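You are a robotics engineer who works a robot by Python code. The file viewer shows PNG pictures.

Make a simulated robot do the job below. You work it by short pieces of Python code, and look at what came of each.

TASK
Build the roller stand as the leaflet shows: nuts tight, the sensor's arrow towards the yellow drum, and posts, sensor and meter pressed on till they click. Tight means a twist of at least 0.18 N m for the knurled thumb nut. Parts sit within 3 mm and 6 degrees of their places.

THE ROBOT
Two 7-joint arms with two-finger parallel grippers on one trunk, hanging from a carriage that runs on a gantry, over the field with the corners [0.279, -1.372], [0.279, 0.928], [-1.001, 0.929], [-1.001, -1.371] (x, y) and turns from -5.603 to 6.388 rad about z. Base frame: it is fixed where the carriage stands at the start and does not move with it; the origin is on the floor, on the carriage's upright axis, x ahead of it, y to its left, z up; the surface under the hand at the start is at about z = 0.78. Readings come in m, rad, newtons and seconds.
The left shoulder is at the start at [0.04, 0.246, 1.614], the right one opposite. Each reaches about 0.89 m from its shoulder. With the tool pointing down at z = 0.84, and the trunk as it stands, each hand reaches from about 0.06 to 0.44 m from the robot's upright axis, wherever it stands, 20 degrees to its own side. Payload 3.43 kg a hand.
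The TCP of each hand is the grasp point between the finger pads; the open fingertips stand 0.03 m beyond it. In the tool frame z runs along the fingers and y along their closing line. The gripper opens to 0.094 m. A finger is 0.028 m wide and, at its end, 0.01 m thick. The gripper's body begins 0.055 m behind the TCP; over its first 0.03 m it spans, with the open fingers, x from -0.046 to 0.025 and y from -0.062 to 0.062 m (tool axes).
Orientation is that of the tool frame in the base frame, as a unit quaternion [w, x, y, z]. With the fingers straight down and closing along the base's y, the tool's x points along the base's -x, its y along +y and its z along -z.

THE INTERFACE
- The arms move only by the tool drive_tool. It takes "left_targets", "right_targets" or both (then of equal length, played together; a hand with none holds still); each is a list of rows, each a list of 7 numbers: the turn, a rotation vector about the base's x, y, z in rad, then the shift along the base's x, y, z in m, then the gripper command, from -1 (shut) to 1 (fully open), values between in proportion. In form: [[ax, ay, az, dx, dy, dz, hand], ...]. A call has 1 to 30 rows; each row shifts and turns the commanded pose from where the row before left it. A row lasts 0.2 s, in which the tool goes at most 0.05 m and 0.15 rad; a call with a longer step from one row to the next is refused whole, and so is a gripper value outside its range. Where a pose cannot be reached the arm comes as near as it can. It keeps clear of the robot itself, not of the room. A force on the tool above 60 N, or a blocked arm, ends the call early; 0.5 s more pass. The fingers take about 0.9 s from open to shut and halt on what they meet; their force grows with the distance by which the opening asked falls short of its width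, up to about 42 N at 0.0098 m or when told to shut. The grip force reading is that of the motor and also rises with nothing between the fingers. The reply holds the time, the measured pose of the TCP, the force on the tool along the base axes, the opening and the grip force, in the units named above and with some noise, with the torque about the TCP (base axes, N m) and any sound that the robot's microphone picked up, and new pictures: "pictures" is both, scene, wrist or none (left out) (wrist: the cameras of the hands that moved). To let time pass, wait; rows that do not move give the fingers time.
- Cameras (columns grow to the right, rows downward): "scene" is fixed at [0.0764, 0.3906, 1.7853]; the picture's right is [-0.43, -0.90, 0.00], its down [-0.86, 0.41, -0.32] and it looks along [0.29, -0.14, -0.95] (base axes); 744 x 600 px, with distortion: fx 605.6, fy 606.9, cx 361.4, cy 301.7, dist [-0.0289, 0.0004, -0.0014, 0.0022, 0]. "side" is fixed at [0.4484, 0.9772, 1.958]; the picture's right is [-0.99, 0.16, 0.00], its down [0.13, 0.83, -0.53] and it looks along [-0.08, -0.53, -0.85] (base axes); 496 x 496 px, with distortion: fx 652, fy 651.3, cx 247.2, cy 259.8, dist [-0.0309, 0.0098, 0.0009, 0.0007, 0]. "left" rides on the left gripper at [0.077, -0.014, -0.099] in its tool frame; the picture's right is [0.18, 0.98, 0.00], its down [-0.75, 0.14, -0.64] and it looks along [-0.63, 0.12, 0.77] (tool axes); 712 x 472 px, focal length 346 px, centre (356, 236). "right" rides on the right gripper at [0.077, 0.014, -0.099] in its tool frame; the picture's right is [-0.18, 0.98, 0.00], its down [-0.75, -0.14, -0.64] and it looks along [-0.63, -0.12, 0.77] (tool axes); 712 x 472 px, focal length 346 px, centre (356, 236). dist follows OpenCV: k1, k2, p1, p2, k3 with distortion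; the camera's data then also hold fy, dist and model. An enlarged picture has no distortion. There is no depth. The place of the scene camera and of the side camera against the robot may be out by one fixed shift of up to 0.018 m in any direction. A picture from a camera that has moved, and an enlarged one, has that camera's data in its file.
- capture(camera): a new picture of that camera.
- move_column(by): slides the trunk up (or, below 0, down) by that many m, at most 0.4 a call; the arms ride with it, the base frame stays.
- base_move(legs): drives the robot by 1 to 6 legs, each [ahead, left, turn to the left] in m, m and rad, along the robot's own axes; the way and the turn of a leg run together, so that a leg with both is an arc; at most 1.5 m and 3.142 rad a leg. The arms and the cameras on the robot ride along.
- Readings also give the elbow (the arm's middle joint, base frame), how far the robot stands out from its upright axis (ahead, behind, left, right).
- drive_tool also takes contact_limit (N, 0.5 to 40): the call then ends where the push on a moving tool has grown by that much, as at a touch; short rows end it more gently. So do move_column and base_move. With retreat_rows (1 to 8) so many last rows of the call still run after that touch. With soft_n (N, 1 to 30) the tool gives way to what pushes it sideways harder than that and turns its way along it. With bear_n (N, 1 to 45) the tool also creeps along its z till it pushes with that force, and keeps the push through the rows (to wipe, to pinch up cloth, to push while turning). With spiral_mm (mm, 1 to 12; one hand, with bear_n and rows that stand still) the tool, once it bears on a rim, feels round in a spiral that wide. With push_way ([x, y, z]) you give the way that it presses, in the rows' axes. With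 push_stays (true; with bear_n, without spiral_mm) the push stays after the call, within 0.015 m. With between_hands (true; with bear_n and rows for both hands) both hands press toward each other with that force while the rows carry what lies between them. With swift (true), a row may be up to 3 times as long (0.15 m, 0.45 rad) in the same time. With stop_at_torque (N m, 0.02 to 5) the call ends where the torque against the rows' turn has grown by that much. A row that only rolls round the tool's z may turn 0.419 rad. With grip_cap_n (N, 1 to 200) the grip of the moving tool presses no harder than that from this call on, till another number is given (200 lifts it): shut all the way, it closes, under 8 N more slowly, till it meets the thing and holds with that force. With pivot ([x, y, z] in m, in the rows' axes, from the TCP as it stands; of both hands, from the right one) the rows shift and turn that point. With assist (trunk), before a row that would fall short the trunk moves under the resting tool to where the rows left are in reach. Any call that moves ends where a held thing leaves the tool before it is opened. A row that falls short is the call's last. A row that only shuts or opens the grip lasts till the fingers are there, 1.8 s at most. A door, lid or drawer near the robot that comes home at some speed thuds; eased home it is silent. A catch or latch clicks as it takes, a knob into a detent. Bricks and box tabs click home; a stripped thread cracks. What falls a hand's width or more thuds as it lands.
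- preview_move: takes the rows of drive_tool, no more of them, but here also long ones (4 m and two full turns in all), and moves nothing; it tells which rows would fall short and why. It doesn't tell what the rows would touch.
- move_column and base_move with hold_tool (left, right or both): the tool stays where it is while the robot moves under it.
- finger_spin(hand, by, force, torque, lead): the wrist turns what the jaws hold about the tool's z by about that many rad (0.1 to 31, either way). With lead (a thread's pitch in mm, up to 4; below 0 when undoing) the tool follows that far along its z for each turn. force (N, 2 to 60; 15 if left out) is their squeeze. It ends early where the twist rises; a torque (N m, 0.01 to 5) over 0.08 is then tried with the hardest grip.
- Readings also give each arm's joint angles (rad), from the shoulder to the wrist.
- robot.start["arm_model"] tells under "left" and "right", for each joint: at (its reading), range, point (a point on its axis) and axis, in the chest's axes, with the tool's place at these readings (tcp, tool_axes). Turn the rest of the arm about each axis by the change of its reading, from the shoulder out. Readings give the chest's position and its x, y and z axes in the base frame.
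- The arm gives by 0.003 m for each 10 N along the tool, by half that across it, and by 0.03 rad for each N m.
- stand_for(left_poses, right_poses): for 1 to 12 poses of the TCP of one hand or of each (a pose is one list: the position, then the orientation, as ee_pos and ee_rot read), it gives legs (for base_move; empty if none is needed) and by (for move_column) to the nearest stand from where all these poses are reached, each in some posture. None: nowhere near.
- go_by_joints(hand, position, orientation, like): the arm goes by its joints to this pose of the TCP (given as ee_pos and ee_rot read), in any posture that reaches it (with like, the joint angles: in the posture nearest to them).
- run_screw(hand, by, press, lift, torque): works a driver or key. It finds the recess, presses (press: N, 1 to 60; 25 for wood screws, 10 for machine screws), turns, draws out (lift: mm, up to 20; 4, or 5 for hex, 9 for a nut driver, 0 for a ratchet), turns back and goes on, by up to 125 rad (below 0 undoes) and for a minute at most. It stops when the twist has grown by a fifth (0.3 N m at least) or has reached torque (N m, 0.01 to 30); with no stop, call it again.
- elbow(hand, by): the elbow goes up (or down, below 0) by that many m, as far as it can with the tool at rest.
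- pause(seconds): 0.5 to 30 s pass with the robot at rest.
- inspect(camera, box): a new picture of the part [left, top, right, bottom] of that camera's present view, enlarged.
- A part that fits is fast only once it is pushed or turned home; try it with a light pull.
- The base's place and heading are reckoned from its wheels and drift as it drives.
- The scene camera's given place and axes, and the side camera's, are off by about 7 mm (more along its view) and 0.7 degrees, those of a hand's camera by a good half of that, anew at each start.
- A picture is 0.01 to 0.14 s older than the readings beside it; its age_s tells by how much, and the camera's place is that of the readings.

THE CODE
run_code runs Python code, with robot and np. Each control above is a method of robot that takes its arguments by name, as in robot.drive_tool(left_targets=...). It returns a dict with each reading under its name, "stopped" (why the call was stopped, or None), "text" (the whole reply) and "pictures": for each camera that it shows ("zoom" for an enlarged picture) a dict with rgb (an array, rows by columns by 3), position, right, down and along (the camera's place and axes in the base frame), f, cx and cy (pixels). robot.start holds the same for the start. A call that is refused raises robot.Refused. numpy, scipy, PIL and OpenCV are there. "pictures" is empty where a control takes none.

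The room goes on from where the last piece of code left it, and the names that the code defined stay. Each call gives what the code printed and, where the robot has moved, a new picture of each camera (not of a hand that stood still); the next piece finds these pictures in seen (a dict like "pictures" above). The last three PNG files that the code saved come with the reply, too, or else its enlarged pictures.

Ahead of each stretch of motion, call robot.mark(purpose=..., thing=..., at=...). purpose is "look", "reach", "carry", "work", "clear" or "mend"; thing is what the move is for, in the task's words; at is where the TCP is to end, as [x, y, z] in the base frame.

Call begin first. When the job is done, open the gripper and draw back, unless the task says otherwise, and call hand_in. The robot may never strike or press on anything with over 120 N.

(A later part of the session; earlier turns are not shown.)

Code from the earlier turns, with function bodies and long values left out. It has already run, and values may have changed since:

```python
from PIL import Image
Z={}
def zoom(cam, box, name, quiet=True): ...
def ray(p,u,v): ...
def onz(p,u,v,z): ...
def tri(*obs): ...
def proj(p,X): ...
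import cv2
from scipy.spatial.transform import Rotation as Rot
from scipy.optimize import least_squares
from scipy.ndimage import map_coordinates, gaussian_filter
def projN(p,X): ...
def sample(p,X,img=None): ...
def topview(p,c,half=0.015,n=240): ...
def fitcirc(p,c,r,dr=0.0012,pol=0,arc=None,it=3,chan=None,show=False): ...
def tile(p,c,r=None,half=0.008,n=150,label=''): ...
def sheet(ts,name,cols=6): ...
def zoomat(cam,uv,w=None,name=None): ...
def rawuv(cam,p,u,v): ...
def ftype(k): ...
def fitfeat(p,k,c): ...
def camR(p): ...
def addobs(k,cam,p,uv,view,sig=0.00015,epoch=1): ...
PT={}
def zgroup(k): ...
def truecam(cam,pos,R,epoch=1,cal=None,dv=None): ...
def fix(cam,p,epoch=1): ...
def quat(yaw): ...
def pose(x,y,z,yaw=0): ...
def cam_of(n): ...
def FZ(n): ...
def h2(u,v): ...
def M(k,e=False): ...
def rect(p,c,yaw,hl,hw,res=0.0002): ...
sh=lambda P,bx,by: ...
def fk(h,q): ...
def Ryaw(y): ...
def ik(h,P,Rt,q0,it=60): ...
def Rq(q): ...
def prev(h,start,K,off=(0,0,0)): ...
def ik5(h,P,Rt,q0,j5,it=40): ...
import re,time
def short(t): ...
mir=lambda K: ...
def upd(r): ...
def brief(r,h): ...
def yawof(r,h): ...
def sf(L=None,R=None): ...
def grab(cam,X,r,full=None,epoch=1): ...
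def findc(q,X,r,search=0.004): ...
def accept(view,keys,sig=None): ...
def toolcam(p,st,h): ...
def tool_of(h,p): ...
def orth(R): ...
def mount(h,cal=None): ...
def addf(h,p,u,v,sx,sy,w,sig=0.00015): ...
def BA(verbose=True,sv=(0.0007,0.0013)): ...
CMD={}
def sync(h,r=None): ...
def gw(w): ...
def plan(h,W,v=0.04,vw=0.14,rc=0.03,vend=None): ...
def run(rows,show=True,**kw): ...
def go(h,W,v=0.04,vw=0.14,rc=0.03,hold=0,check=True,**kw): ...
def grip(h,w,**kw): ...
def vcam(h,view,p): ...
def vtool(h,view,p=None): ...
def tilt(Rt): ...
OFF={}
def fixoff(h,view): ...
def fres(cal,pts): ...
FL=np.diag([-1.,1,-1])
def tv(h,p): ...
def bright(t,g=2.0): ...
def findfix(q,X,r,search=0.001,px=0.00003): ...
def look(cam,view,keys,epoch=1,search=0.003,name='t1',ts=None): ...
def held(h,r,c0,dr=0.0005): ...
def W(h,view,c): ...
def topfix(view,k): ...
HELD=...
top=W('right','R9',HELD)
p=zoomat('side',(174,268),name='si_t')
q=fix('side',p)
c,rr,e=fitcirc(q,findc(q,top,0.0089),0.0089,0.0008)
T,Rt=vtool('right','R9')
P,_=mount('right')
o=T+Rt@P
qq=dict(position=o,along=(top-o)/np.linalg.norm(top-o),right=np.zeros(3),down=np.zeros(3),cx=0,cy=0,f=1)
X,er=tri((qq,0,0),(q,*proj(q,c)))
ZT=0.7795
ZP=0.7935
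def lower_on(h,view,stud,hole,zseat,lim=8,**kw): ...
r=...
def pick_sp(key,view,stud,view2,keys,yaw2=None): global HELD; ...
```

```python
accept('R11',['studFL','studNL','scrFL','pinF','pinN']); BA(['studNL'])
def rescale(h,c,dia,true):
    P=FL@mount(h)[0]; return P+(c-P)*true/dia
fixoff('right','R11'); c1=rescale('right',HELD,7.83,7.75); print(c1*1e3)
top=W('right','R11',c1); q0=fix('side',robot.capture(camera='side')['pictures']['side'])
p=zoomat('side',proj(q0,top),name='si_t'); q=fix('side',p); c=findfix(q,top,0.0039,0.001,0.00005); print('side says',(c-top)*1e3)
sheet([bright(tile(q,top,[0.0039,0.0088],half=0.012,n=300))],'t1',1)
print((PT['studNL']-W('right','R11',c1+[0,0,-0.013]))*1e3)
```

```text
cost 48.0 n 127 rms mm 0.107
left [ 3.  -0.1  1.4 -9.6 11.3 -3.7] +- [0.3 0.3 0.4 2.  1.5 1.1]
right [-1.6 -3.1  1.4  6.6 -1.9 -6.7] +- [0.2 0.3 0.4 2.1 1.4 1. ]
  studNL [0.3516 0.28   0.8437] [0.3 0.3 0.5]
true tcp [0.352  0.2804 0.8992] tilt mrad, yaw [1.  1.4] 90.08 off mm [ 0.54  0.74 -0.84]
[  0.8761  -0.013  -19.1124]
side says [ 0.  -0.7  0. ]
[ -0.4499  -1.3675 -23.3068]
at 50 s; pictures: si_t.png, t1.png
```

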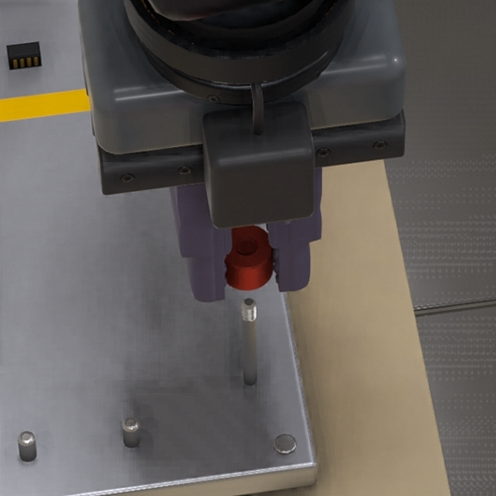

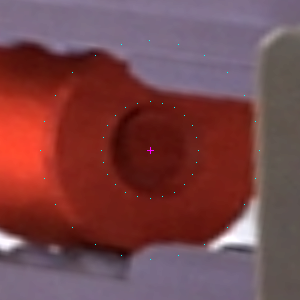

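```python
_look=look
def look(*a,**k):
    time.sleep(0.5); return _look(*a,**k)
r=lower_on('right','R11','studNL',np.array([0.0006,0,-0.0317]),ZP+0.0003)
if not r['stopped'] or r['right_ee_pos'][2]<0.829:
    x,y,_=CMD['right']['p']
    robot.mark(purpose='clear',thing='spacer',at=[x,y,0.888])
    r=grip('right',0.031)
    x2,y2,_=PT['sp4']-OFF['right']
    robot.mark(purpose='reach',thing='spacer',at=[x2,y2,0.813])
    r=go('right',[(x,y,0.895),(x2,y2+0.01,0.89,90),(x2,y2,0.838)],rc=0.015)
    ts=look('right','R12',['sp4','nut3','nut4','nut1','scrNR'])
```

```text
correction mm [-0.4369 -1.0908]
right pos [0.3517 0.2788 0.8268] yaw 90.16 w 0.0165 gF 20.4 F [-0.1, -0.1, 0.5]  M [-0.02, 0.03, 0.01] stop None t 53.0
   >> right joints allow a turn about the tool's z of: [3.142, -4.887]
right pos [0.3517 0.2787 0.8267] yaw 90.16 w 0.0303 gF 0.1 F [-0.5, -0.7, 0.1] [0.12, -0.04, 0.0] M [-0.03, 0.02, -0.02] stop None t 53.8
   >> right joints allow a turn about the tool's z of: [3.142, -4.887]
right pos [ 0.3084 -0.0547  0.8382] yaw 90.16 w 0.0303 gF 0.1 F [0.2, 0.9, 0.2]  M [-0.02, -0.02, -0.08] stop None t 56.8
   >> right joints allow a turn about the tool's z of: [3.142, -3.84]
R12 sp4 d [ 0.05 -0.29] dia 17.9 e 0.03
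R12 nut3 d [-0.35  0.1 ] dia 24.5 e 0.10
R12 nut4 d [0.66 0.14] dia 24.4 e 0.25
R12 scrNR d [2.57 1.67] dia 8.0 e 0.25
at 57 s; pictures: scene, right, side, t1.png
```

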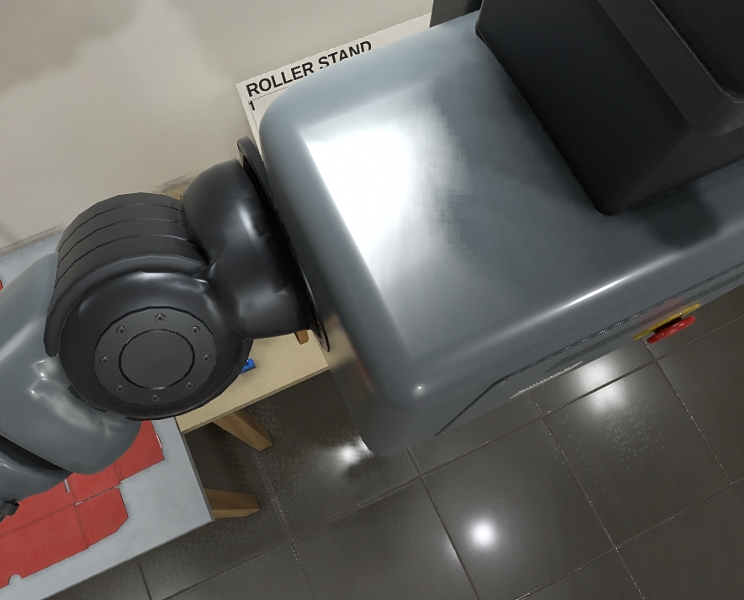

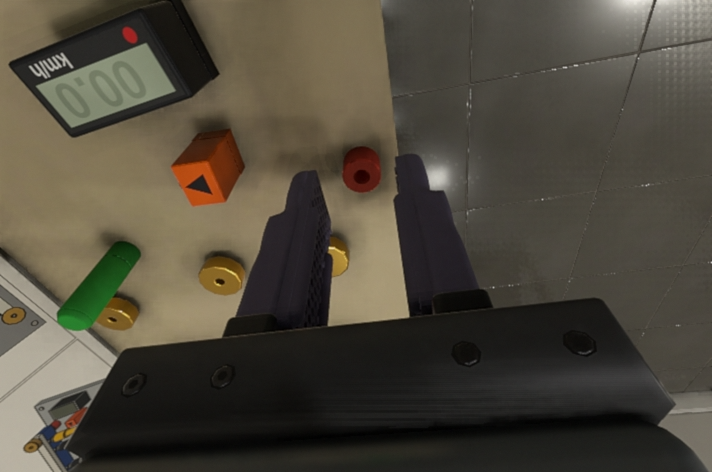

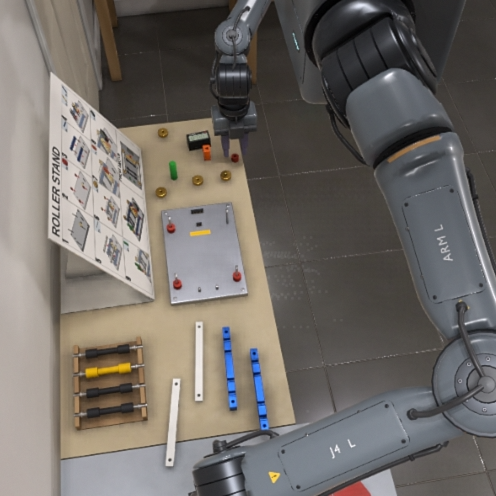

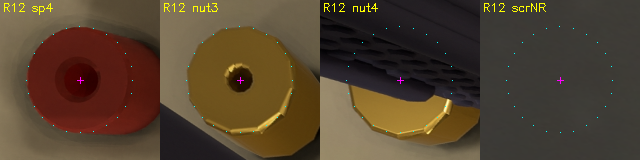

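```python
accept('R12',['sp4']); accept('R12',['nut3'],0.0005); BA(['sp4'])
Z['r12_sensor']=zoomat('right',(208,168),130); Z['r12_meter']=zoomat('right',(115,70),230)
pick_sp('sp4','R12','studNR','R13',['studFR','studNR','scrFR','scrNR','studNL','studFL','pinF','pinN'])
```

```text
cost 48.3 n 129 rms mm 0.11
left [ 2.9 -0.1  1.4 -9.5 11.4 -3.7] +- [0.3 0.3 0.4 2.  1.5 1.1]
right [-1.6 -3.1  1.4  6.6 -2.  -6.7] +- [0.2 0.3 0.4 2.  1.4 0.9]
  sp4 [ 0.3072 -0.0552  0.7921] [0.3 0.3 0.5]
true tcp [ 0.3075 -0.0561  0.8367] tilt mrad, yaw [-0.7  1.6] 90.13 off mm [ 0.94 -0.1  -1.32]
right pos [ 0.3062 -0.0543  0.814 ] yaw 90.16 w 0.0303 gF 0.2 F [-0.3, -1.3, -0.1]  M [0.0, 0.01, 0.01] stop None t 57.7
   >> right joints allow a turn about the tool's z of: [2.967, -3.84]
right pos [ 0.3063 -0.0545  0.8138] yaw 90.16 w 0.0168 gF 17.2 F [-0.2, -0.8, 0.2] [0.04, -0.05, 0.12] M [0.02, 0.01, 0.02] stop None t 60.0
   >> right joints allow a turn about the tool's z of: [2.967, -3.84]
right pos [0.3505 0.1362 0.9001] yaw 90.16 w 0.0168 gF 17.0 F [0.3, 0.7, -0.6]  M [0.0, -0.01, 0.0] stop None t 62.3
   >> right joints allow a turn about the tool's z of: [4.887, -3.491]
R13 scrFR d [-0.77 -0.69] dia 8.3 e 0.09
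R13 scrNR d [-0.46 -1.01] dia 7.1 e 0.08
R13 studFR d [-0.79 -0.73] dia 3.0 e 0.00
R13 studNR d [-0.34 -0.7 ] dia 3.0 e 0.00
R13 studNL d [-0.4  -1.06] dia 3.0 e 0.00
R13 studFL d [-0.28 -1.21] dia 3.0 e 0.00
R13 pinF d [-0.58  0.03] dia 3.0 e 0.00
R13 pinN d [-0.1  -0.36] dia 3.0 e 0.00
held [  0.2907  -0.0444 -20.3   ] dia 7.72 e 0.02
at 62 s; pictures: scene, right, side, t1.png
```

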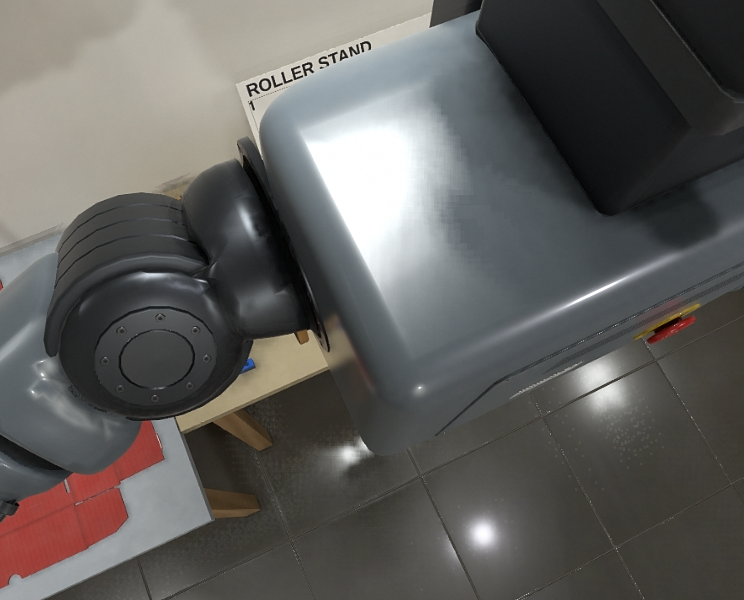

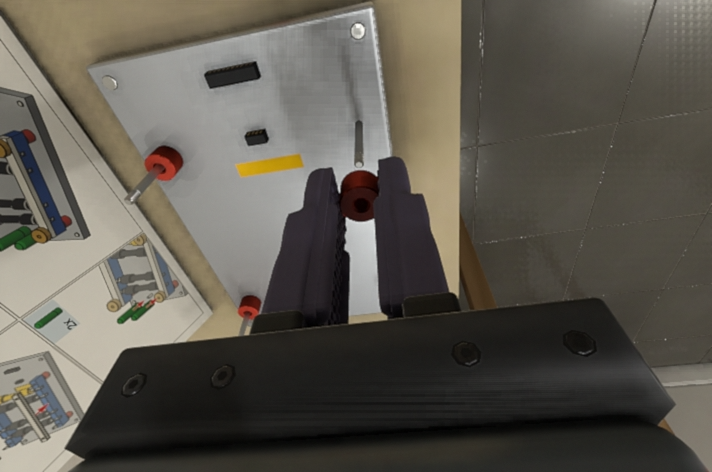

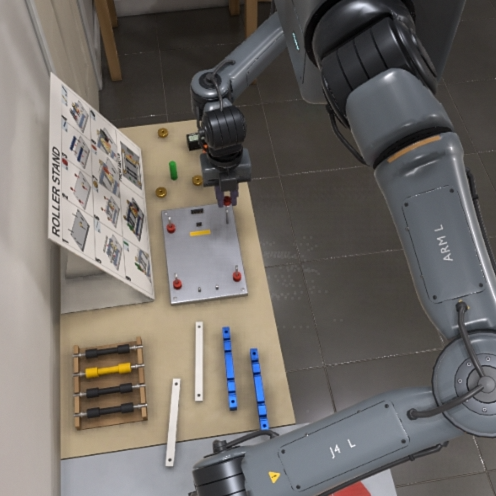

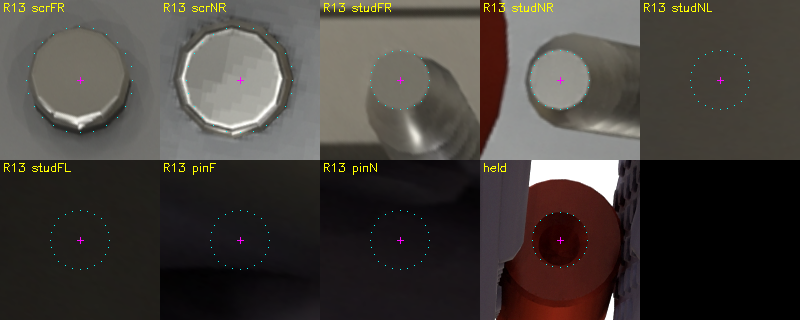

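```python
topfix('R13','scrNR'); accept('R13',['studFR','studNR','scrFR','scrNR']); BA(['stud','r1'])
Z['r13_hdr']=zoomat('right',(245,105),150)
fixoff('right','R13')
r=lower_on('right','R13','studNR',np.array([0.0003,0,-0.0333]),ZP+0.0003)
assert not r['stopped'] or r['right_ee_pos'][2]<0.830
x,y,_=CMD['right']['p']
robot.mark(purpose='clear',thing='spacer',at=[x,y,0.89])
r=grip('right',0.031)
def bar(a,b):
    A,B=PT[a],PT[b]; d=A-B; u=d/np.linalg.norm(d); return (A+B)/2,u,np.degrees(np.arctan2(u[1],u[0]))-180
c,u,yw=bar('r1a','r1b'); g=c+0.009*u; print(g,yw)
n1=PT['nut1']
RR_=plan('right',[(x,y,0.895),(n1[0]-0.01,n1[1]+0.03,0.895,20,0.042),(n1[0],n1[1],0.86,10)],rc=0.02)
LL_=plan('left',[(g[0],g[1]+0.01,0.89,yw,0.032),(g[0],g[1],0.845)],rc=0.03)
n=max(len(RR_),len(LL_)); pad=lambda R,n:R+[[0.0]*6+[R[-1][6]]]*(n-len(R))
print(n,robot.preview_move(left_targets=pad(LL_,n),right_targets=pad(RR_,n))['text'])
```

```text
cost 49.9 n 133 rms mm 0.109
left [ 2.9 -0.1  1.4 -9.2 11.4 -3.7] +- [0.3 0.3 0.4 1.9 1.5 1.1]
right [-1.6 -3.1  1.4  6.5 -2.2 -6.9] +- [0.2 0.3 0.4 1.9 1.3 0.9]
  r1a [0.398  0.5458 0.7987] [0.5 0.5 0.5]
  r1b [0.3906 0.4016 0.7987] [0.4 0.4 0.5]
  studFL [0.4757 0.2802 0.8437] [0.3 0.3 0.4]
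  studFR [0.4759 0.136  0.8437] [0.3 0.3 0.4]
  studNL [0.3516 0.2799 0.8437] [0.3 0.3 0.4]
  studNR [0.3517 0.1358 0.8437] [0.3 0.3 0.5]
true tcp [0.3509 0.1354 0.899 ] tilt mrad, yaw [-0.3  1.2] 90.11 off mm [ 0.18 -0.48 -0.99]
correction mm [0.7975 0.044 ]
right pos [0.3531 0.1354 0.8292] yaw 90.16 w 0.0168 gF 17.5 F [-1.0, -0.1, -0.3]  M [0.0, 0.0, 0.0] stop None t 65.5
   >> right joints allow a turn about the tool's z of: [4.014, -4.712]
right pos [0.3532 0.1354 0.8292] yaw 90.16 w 0.031 gF 0.0 F [0.5, -0.2, 1.2] [0.07, 0.37, -0.16] M [0.02, -0.03, -0.01] stop None t 66.2
   >> right joints allow a turn about the tool's z of: [4.014, -4.712]
[0.3948 0.4827 0.7987] -92.93640444124637
15 every row is in reach
at 66 s; pictures: scene, right, side, 396_zoom.png
```

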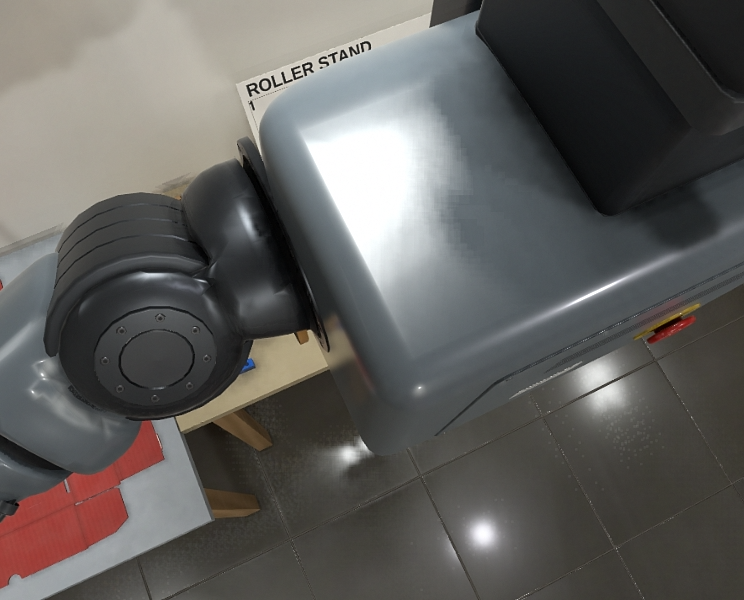

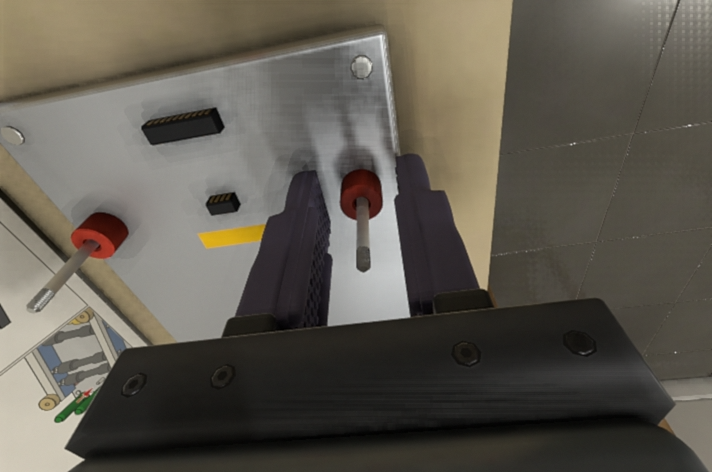

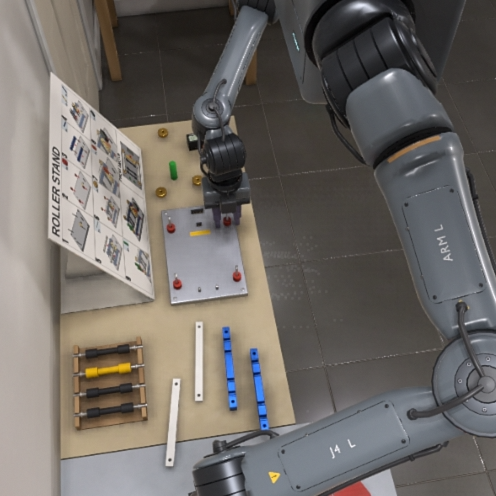

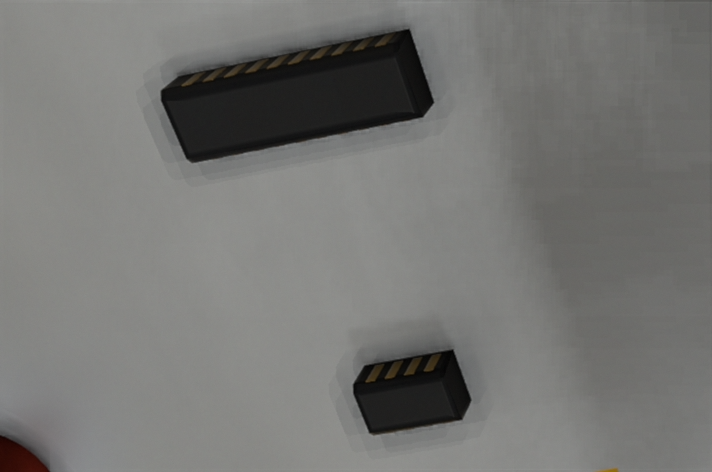

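```python
robot.mark(purpose='reach',thing='rail',at=[float(g[0]),float(g[1]),0.8135])
r=run({'left':LL_,'right':RR_})
ts=look('left','L3',['r1a','r1b','r2a','r2b','s2a','s2b','s1b','scrNL','scrFL'])
```

```text
left pos [0.3937 0.4818 0.8454] yaw -92.92 w 0.0327 gF 0.0 F [-0.2, -0.5, -0.5]  M [-0.03, 0.0, 0.02] stop None t 69.7
right pos [ 0.47   -0.1614  0.8609] yaw 9.98 w 0.0418 gF 0.1 F [-0.4, 0.2, -0.3]  M [0.01, 0.01, -0.01] stop None t 69.7
   >> left joints allow a turn about the tool's z of: [3.491, -4.712] | right joints allow a turn about the tool's z of: [3.84, -4.538]
L3 r1b d [ 0.62 -0.61] dia 6.5 e 0.05
L3 r2b d [ 0.43 -0.06] dia 6.6 e 0.05
L3 s2a d [ 1.29 -0.15] dia 6.2 e 0.02
L3 s2b d [-1.41  0.64] dia 6.4 e 0.26
L3 s1b d [ 1.69 -0.49] dia 6.2 e 0.03
L3 scrNL d [ 1.9  -2.64] dia 7.7 e 0.30
L3 scrFL d [ 0.46 -0.78] dia 8.2 e 0.17
at 70 s; pictures: scene, right, left, side, t1.png
```

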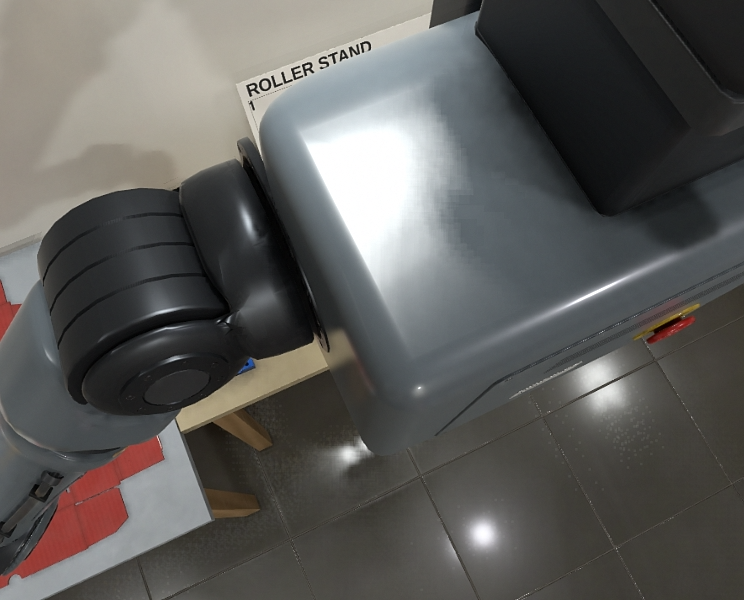

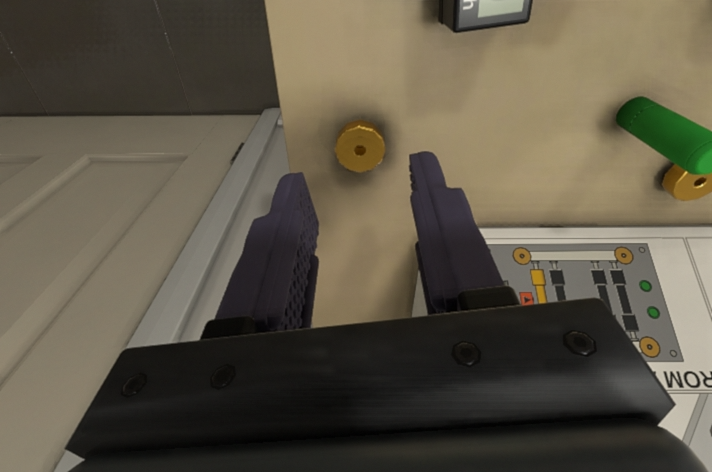

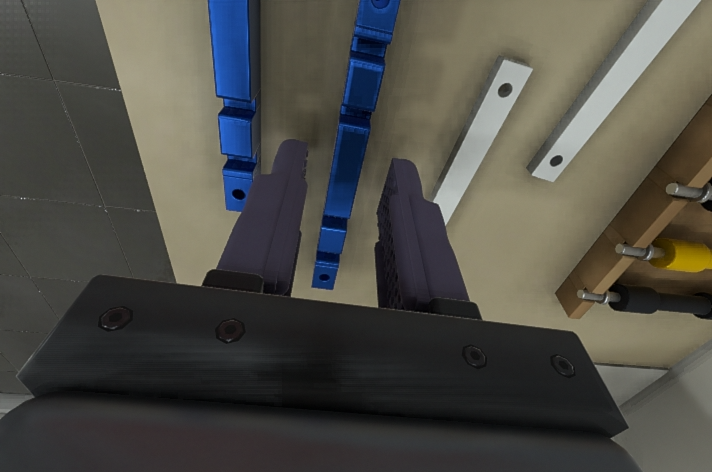

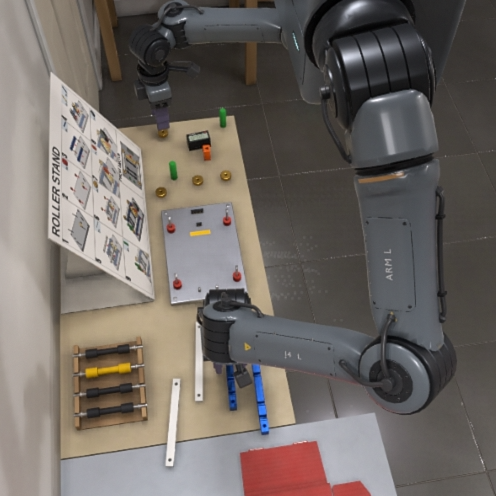

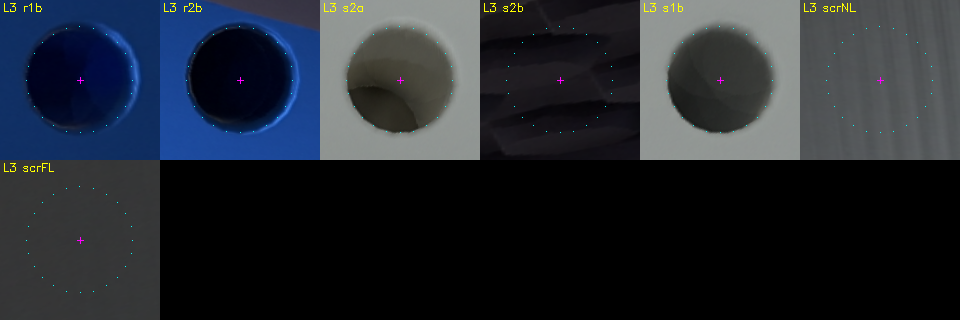

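```python
accept('L3',['r1b','r2b','s2a','s1b']); BA(['r1','r2'])
T,Rt=fixoff('left','L3')
c,u,yw=bar('r1a','r1b'); g=c+0.009*u
def yawcmd(h,Rt,yw): return np.degrees(CMD[h]['yaw'])+((yw-tilt(Rt)[1]+180)%360-180)
t=np.r_[g[:2],ZT+0.0345]-OFF['left']; yc=yawcmd('left',Rt,yw); print(yw,yc)
r=go('left',[(t[0],t[1],t[2]+0.018,yc),t],v=0.02,rc=0.005)
r=grip('left',-1,grip_cap_n=30)
ts=look('left','L4',['r1a','r1b','r2b','s2a','s1b'])
zoomat('left',(345,160),330,'l_t')
```

```text
cost 52.2 n 137 rms mm 0.109
left [  3.   -0.3   1.5 -10.3  10.9  -4.4] +- [0.2 0.3 0.4 1.6 1.4 0.9]
right [-1.5 -3.1  1.4  6.3 -2.6 -6.5] +- [0.2 0.3 0.4 1.8 1.3 0.9]
  r1a [0.3983 0.5458 0.7988] [0.4 0.4 0.5]
  r1b [0.3909 0.4017 0.7988] [0.3 0.3 0.5]
  r2a [0.3479 0.6003 0.7988] [0.5 0.4 0.5]
  r2b [0.3436 0.456  0.7988] [0.4 0.3 0.5]
true tcp [0.3941 0.4819 0.8452] tilt mrad, yaw [0.9 2. ] -93.01 off mm [-0.65 -0.71  0.22]
-92.97058825021176 -92.89699269145811
left pos [0.3967 0.4832 0.8137] yaw -92.75 w 0.0327 gF 0.2 F [-0.3, -0.4, -0.2]  M [0.02, -0.01, 0.0] stop None t 70.4
   >> left joints allow a turn about the tool's z of: [3.84, -4.014]
left pos [0.3968 0.4833 0.8139] yaw -92.75 w 0.0134 gF 26.5 F [0.6, 0.2, -1.3] [-0.1, 0.29, 0.06] M [-0.05, 0.02, 0.0] stop None t 71.8
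   >> left joints allow a turn about the tool's z of: [3.84, -4.014]
L4 r1a d [-0.48  0.03] dia 6.4 e 0.07
L4 r1b d [-2.9  -3.43] dia 6.2 e 0.19
L4 r2b d [-1.15 -0.38] dia 6.6 e 0.03
L4 s2a d [-0.36  0.13] dia 6.1 e 0.03
L4 s1b d [ 0.08 -0.14] dia 6.2 e 0.03
at 72 s; pictures: scene, left, side, t1.png, l_t.png
```

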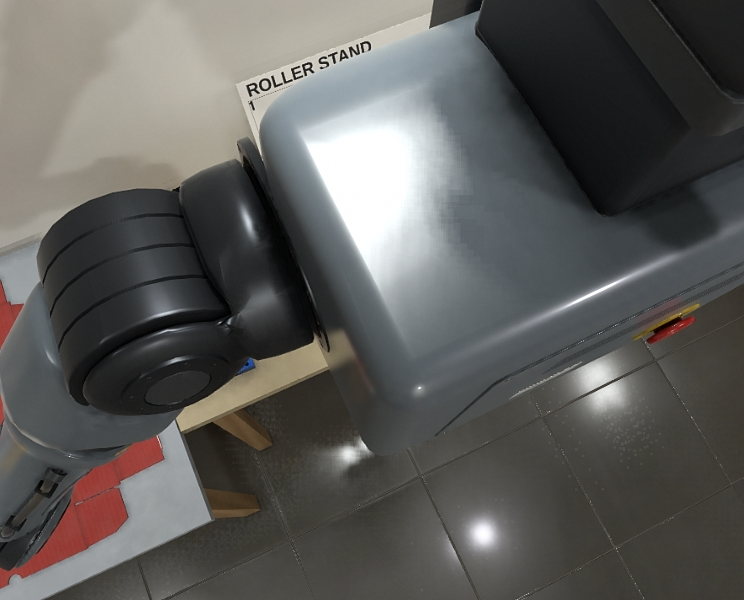

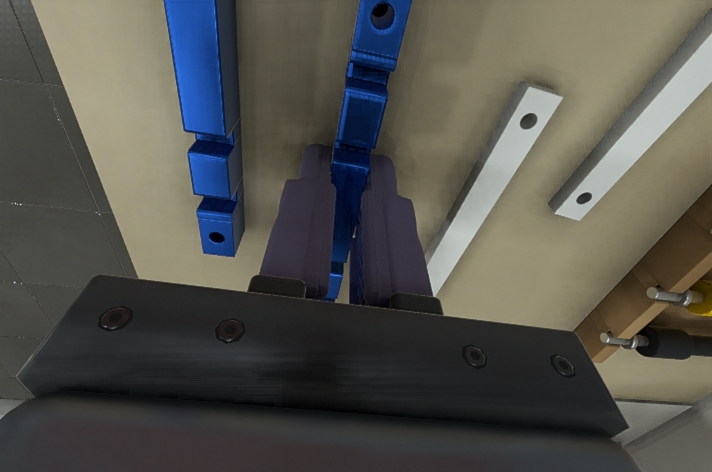

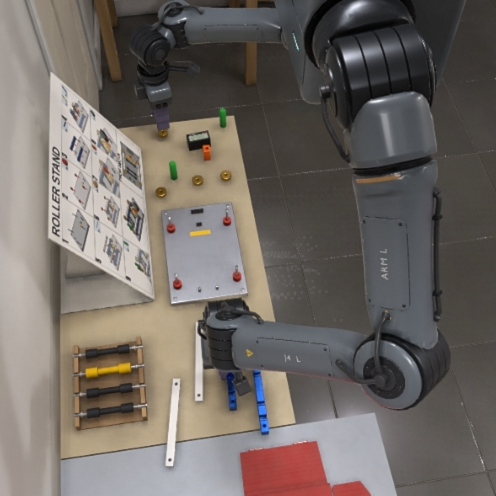

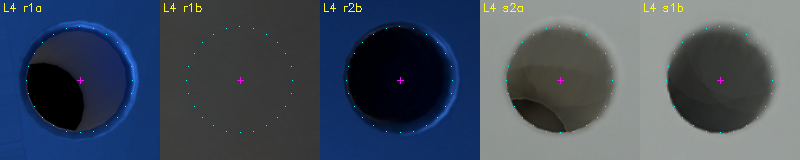

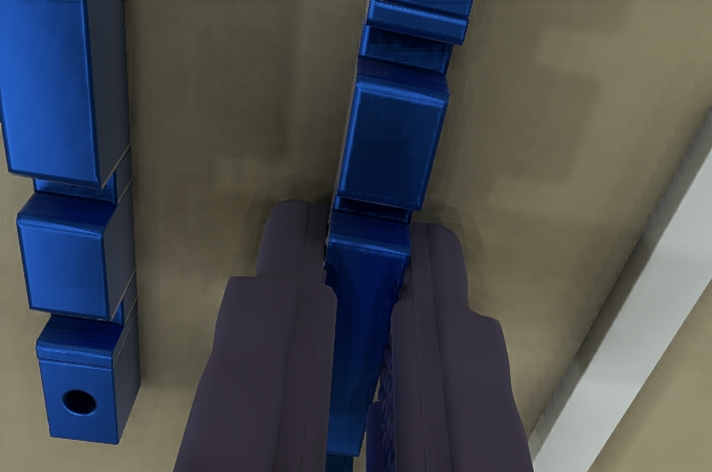

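```python
accept('L4',['r2b','s2a','s1b']); BA(['r2b'])
T,Rt=fixoff('left','L4'); zr=PT['r1a'][2]-T[2]; print('rail top in hand',zr)
def heldhole(h,c0,r,pol=1):
    q0=tv(h,robot.capture(camera=h)['pictures'][h]); p=zoomat(h,proj(q0,c0)); q=tv(h,p)
    c,rr,e=fitcirc(q,findc(q,np.array(c0,float),r,0.002),r,0.0008,pol=pol); print('hole in hand',c*1e3,'dia %.2f e %.2f'%(rr*2e3,e))
    return c,tile(q,c,[rr],half=0.009,n=160,label='held')
H1,tl=heldhole('left',[-0.063,0,zr],0.0033)
cs,us,ys=bar('studFL','studFR'); gs=cs+0.009*us
x,y,_=gs-OFF['left']; p0=CMD['left']['p'].copy()
robot.mark(purpose='carry',thing='rail',at=[x,y,0.841])
r=go('left',[(p0[0],p0[1],0.897),(x-0.01,y+0.03,0.897,yawcmd('left',Rt,ys)),(x,y,0.887)],rc=0.025)
ts=look('left','L5',['studNL','studNR','scrNL','scrNR','scrFR','pinF','pinN','studFL','studFR'])
H1,tl=heldhole('left',H1,0.0033); sheet(ts+[tl],'t1',5)
```

```text
cost 53.6 n 140 rms mm 0.108
left [  3.1  -0.3   1.6 -10.3  10.7  -4.6] +- [0.2 0.3 0.4 1.6 1.3 0.9]
right [-1.5 -3.1  1.4  6.1 -2.4 -6.6] +- [0.2 0.3 0.4 1.8 1.3 0.8]
  r2b [0.3435 0.4561 0.7989] [0.3 0.3 0.4]
true tcp [0.3953 0.4833 0.8137] tilt mrad, yaw [1.  0.4] -92.94 off mm [-0.33 -0.13 -0.04]
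rail top in hand -0.01480170780322354
hole in hand [-62.4099  -0.1658 -14.8017] dia 6.36 e 0.06
left pos [0.4762 0.2162 0.8872] yaw -90.08 w 0.0133 gF 25.9 F [-0.3, 0.0, -0.5]  M [0.02, -0.03, -0.03] stop None t 74.4
   >> left joints allow a turn about the tool's z of: [4.712, -5.061]
L5 scrNR d [-0.69 -0.28] dia 8.4 e 0.11
L5 scrFR d [ 1.67 -1.3 ] dia 8.5 e 0.31
L5 studNR d [-1.02 -0.58] dia 3.0 e 0.00
L5 studFR d [-1.57 -1.15] dia 3.0 e 0.00
hole in hand [-62.4475  -0.2847 -14.8017] dia 6.97 e 0.02
at 74 s; pictures: scene, left, side, t1.png
```

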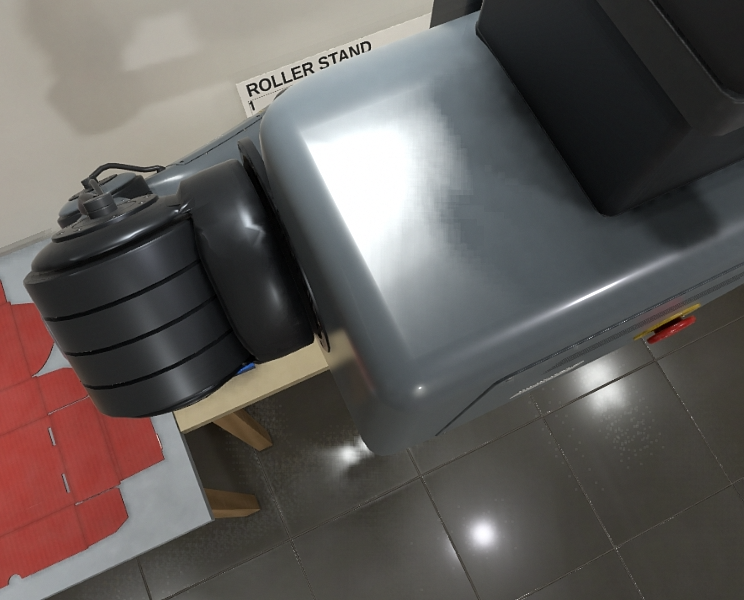

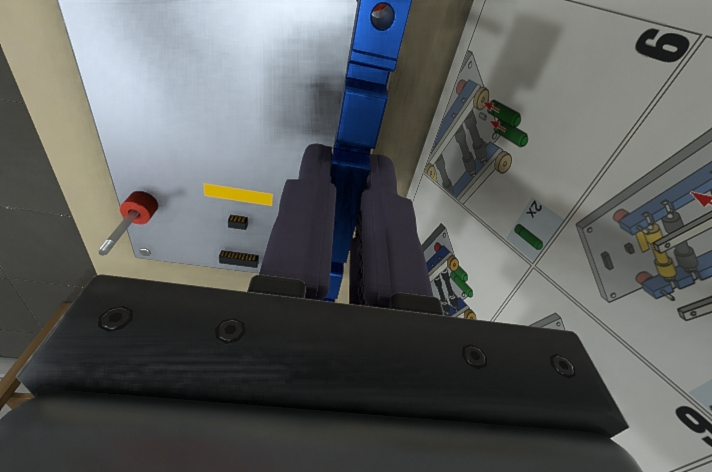

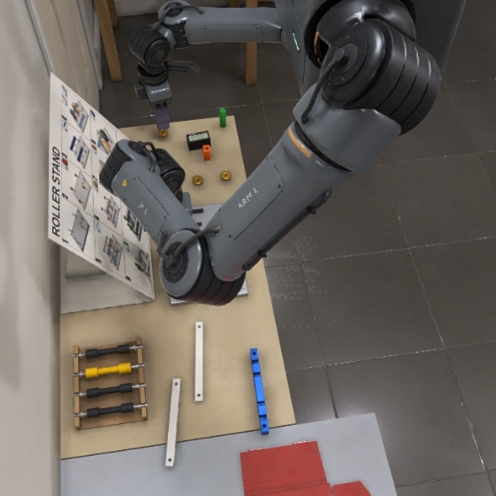

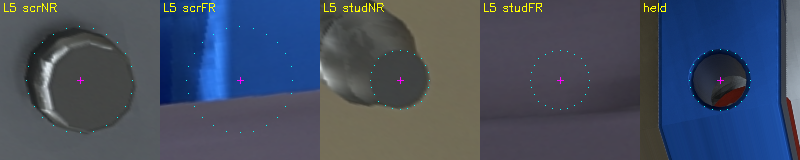

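```python
def fitedge(q,A,B,half=0.0012,chan=None,trim=0.12,n=40,pol=0):
    """straight edge near the segment A-B (same height); returns point, direction, rms"""
    A=np.array(A,float);B=np.array(B,float); u=(B-A)/np.linalg.norm(B-A); nv=np.array([-u[1],u[0],0])
    img=gaussian_filter(q['rgb'].astype(float),(0.8,0.8,0)); t=np.linspace(trim,1-trim,n); s=np.linspace(-half,half,81)
    X=A+t[:,None,None]*(B-A)+s[None,:,None]*nv; G=np.gradient(sample(q,X,img),axis=1)
    g=np.linalg.norm(G,axis=2) if chan is None else G@np.array(chan,float)
    g=abs(g) if not pol else g*pol
    o=s[gaussian_filter(g,(0,1.5)).argmax(1)]; L=t*np.linalg.norm(B-A)
    res=least_squares(lambda k:(k[0]+k[1]*(L-L.mean())-o)*1e3,[np.median(o),0],loss='cauchy',f_scale=0.06,x_scale=1e-3)
    d=u+res.x[1]*nv
    return A+L.mean()*u+res.x[0]*nv,d/np.linalg.norm(d),float(np.median(abs(res.fun)))
def isect(l1,l2):
    k=np.linalg.solve(np.stack([l1[1][:2],-l2[1][:2]],1),(l2[0]-l1[0])[:2]); return l1[0]+k[0]*l1[1]
YK=['y_FL','y_FR','y_NR','y_NL']
def yellow(cam,p,view,sig=0.00015,keys=YK):
    q=fix(cam,p); C=[PT[k] for k in YK]; z=np.mean([c[2] for c in C]); C=[np.r_[c[:2],z] for c in C]
    E=[fitedge(q,C[i],C[(i+1)%4],0.0025,chan=(1,0.6,-1.6),trim=0.28 if i%2==0 else 0.1) for i in range(4)]
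    for i,k in enumerate(YK):
        X=isect(E[i-1],E[i])
        if k in keys: addobs(k,cam,p,proj(q,X),view,sig); print(view,k,((X-C[i])*1e3).round(2),round(E[i][2],2),end='; ')
    print()
for k in YK: PT[k]=M(k)
yellow('scene',Z['sc_pR'],'scene0'); yellow('side',Z['si_hdr'],'side0')
p=zoomat('left',(238,195)); yellow('left',p,'L5')
accept('L5',['studNR','scrNR']); BA(['y_','stud'])
T,Rt=fixoff('left','L5')
p=zoomat('left',(382,20),60,'l_t'); q=vcam('left','L5',p)
im=np.ascontiguousarray(p['rgb'])
for X,rad,col in[(PT['studFL'],0.0015,(0,255,255)),(PT['studFL']-[0,0,0.0025],0.0025,(0,255,0))]:
    for a in np.linspace(0,6.28,30): cv2.circle(im,tuple(int(round(v)) for v in proj(q,X+rad*np.array([np.cos(a),np.sin(a),0]))),1,col,-1)
Image.fromarray(im).save('l_t.png')
# the rail's heading in the hand, from its long edges
full=zoomat('left',(355,150),460); qh=tv('left',full)
Image.fromarray(bright(rect(qh,np.array([-0.015,0,zr]),0,0.06,0.012,0.00012),1.5)).save('t1.png')
for sy in(1,-1): print(fitedge(qh,[-0.066,sy*0.007,zr],[-0.026,sy*0.007,zr],0.0012,chan=(-1,0,1),trim=0.02))
```

```text
scene0 y_FL [0.18 0.18 0.  ] 0.04; scene0 y_FR [0.09 0.28 0.  ] 0.03; scene0 y_NR [ 0.48 -0.08  0.  ] 0.03; scene0 y_NL [0.08 0.1  0.  ] 0.03; 
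side0 y_FL [-0.02 -0.04  0.  ] 0.04; side0 y_FR [0.05 0.07 0.  ] 0.08; side0 y_NR [ 0.38 -0.26  0.  ] 0.06; side0 y_NL [-0.14 -0.2   0.  ] 0.08; 
L5 y_FL [-0.31 -0.18  0.  ] 0.0; L5 y_FR [-0.31 -0.19  0.  ] 0.02; L5 y_NR [-0.36 -0.43  0.  ] 0.02; L5 y_NL [-0.66 -0.16  0.  ] 0.02; 
cost 55.1 n 154 rms mm 0.104
left [  3.   -0.3   1.7 -10.3  10.9  -4.6] +- [0.2 0.3 0.4 1.5 1.3 0.9]
right [-1.5 -3.1  1.4  6.1 -2.4 -6.5] +- [0.2 0.3 0.4 1.8 1.3 0.8]
  studFL [0.4758 0.2802 0.8439] [0.3 0.3 0.4]
  studFR [0.4759 0.1361 0.8439] [0.3 0.2 0.4]
  studNL [0.3516 0.28   0.8439] [0.3 0.3 0.4]
  studNR [0.3516 0.1359 0.8439] [0.3 0.3 0.4]
  y_FL [0.4359 0.158  0.793 ] [0.2 0.3 0.5]
  y_FR [0.4359 0.1481 0.7929] [0.2 0.3 0.5]
  y_NL [0.3919 0.158  0.793 ] [0.2 0.3 0.5]
  y_NR [0.3919 0.1481 0.7931] [0.2 0.3 0.5]
true tcp [0.4754 0.2161 0.8872] tilt mrad, yaw [1.6 3.1] -90.15 off mm [-0.75 -1.06  0.2 ]
(array([-0.046 ,  0.0066, -0.0148]), array([1.    , 0.0085, 0.    ]), 0.04122717389428571)
(array([-0.046 , -0.0071, -0.0148]), array([1.   , 0.002, 0.   ]), 0.04398463880364445)
at 74 s; pictures: l_t.png, t1.png
```

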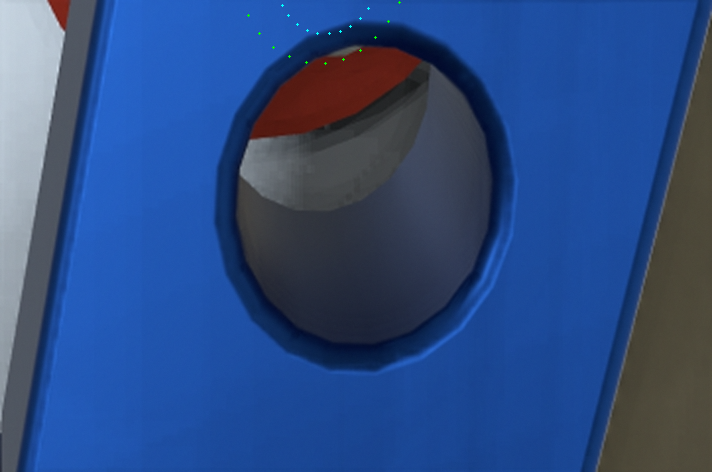

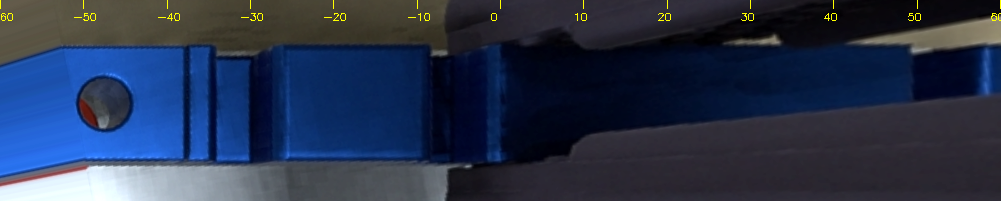

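```python
print(fitedge(qh,[-0.066,0.007,zr],[0.03,0.007,zr],0.0008,chan=(-1,0,1),trim=0.02,n=80))
def lower_bar(h,view,holes,studs,thick,zseat,lim=10,dry=False,first=0.004):
    B=[W(h,view,np.array(c)+[0,0,-thick]) for c in holes]; Sx=[PT[k] for k in studs]
    ang=lambda a,b:np.arctan2(a[1]-b[1],a[0]-b[0]); dyaw=ang(*Sx)-ang(*B)
    T,_=vtool(h,view); Rz=Rot.from_rotvec([0,0,dyaw]).as_matrix(); B2=[T+Rz@(b-T) for b in B]
    d=np.mean(Sx,0)-np.mean(B2,0); print('now',[((s-b)*1e3).round(2) for s,b in zip(Sx,B)],'-> shift',(d[:2]*1e3).round(2),'yaw %.2f'%np.degrees(dyaw))
    if dry: return
    p0=CMD[h]['p'].copy(); x,y=p0[0]+d[0],p0[1]+d[1]; yw=np.degrees(CMD[h]['yaw']+dyaw); zb=np.mean(B,0)[2]
    rows=[[0,0,float(dyaw),float(d[0]),float(d[1]),-first/2,CMD[h]['g']],[0,0,0,0,0,-first/2,CMD[h]['g']]]
    rest=zseat-zb+first; n=int(np.ceil(abs(rest)/0.005)); rows+=[[0,0,0,0,0,float(rest/n),CMD[h]['g']]]*n
    return run({h:rows},contact_limit=lim)
r=lower_bar('left','L5',[(-0.06245,-0.00028,zr),(0.0816,-0.00005,zr)],['studFL','studFR'],0.019,0.8062)
```

```text
(array([-0.018 ,  0.0066, -0.0148]), array([1.    , 0.0017, 0.    ]), 0.1064705878282727)
now [array([ 0.46,  1.56, -9.71]), array([ 0.71,  1.46, -9.23])] -> shift [0.57 1.51] yaw 0.10
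left pos [0.4763 0.2186 0.8432] yaw -89.68 w 0.0134 gF 26.4 F [-0.1, -1.4, 5.4]  M [0.47, 0.04, -0.03] stop None t 77.0
   >> left joints allow a turn about the tool's z of: [4.538, -4.712]
at 77 s; pictures: scene, left, side
```

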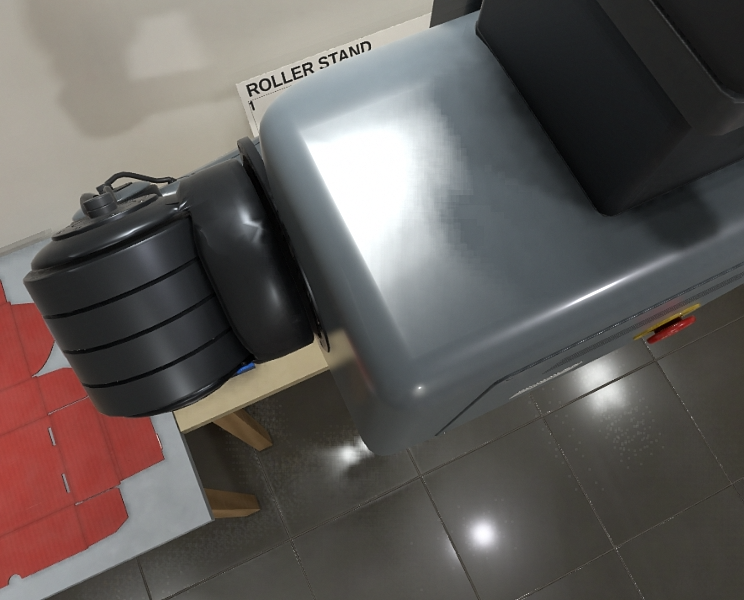

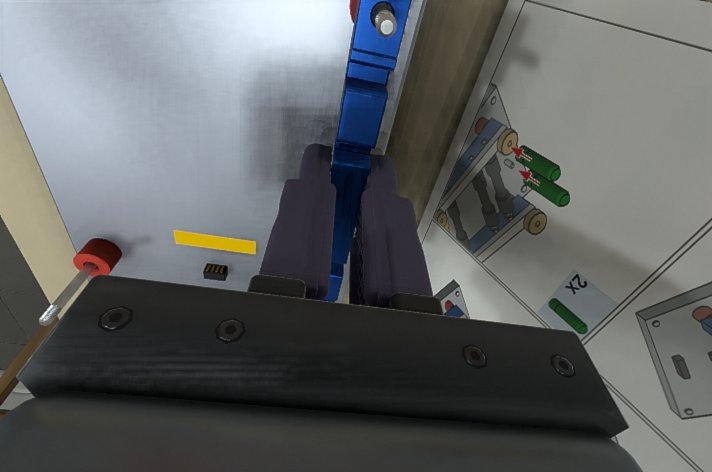

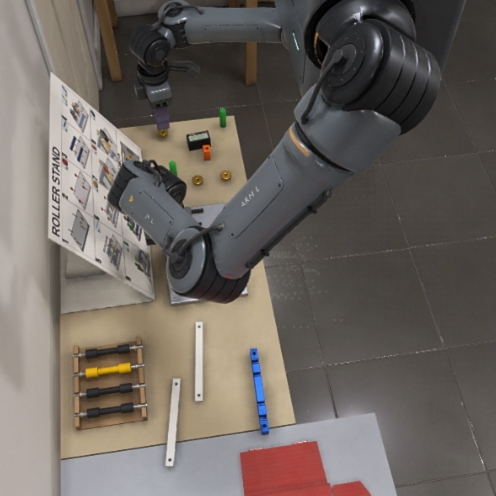

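```python
time.sleep(0.4)
ts=look('left','L6',['studNR','studFL'])
p=zoomat('left',(215,243)); yellow('left',p,'L6')
accept('L6',['studNR','studFL']); BA(['studFL'])
T,Rt=fixoff('left','L6')
H2,tl=heldhole('left',H1,0.0035); print('near hole top',W('left','L6',H1),'far',W('left','L6',np.array([0.0816,0,zr])))
zoomat('left',(375,30),110,'l_t')
r=upd(robot.pause(seconds=0.5)); brief(r,'left'); print(r['left_ee_rot'])
```

```text
L6 studNR d [0.27 0.78] dia 3.0 e 0.00
L6 studFL d [-0.78  0.45] dia 3.0 e 0.00
L6 y_FL [-1.13 -0.89  0.  ] 0.0; L6 y_FR [-1.13 -1.05  0.  ] 0.01; L6 y_NR [-1.58 -1.09  0.  ] 0.0; L6 y_NL [-1.54 -0.87  0.  ] 0.0; 
cost 69.6 n 160 rms mm 0.138
left [ 3.1 -0.2  1.8 -9.3 10.7 -4.7] +- [0.2 0.2 0.4 1.4 1.2 0.9]
right [-1.5 -3.1  1.4  6.2 -2.4 -6.8] +- [0.2 0.3 0.4 1.8 1.3 0.8]
  studFL [0.4757 0.2804 0.8438] [0.2 0.2 0.4]
  outlier studNR L6 [-1.32  0.86]
true tcp [0.4762 0.2182 0.8429] tilt mrad, yaw [ 1.7 13.8] -89.73 off mm [-0.52 -0.15  3.07]
hole in hand [-62.602   -0.3453 -14.8017] dia 6.91 e 0.01
near hole top [0.4756 0.2808 0.829 ] far [0.4766 0.1368 0.827 ]
left pos [0.4763 0.2186 0.8431] yaw -89.68 w 0.0133 gF 25.1 F [-0.5, -0.4, 5.0] [-0.72, -0.02, 5.94] M [0.42, 0.03, -0.02] stop None t 77.5
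[-0.004, 0.705, 0.709, 0.006]
at 77 s; pictures: scene, side, t1.png, l_t.png
```

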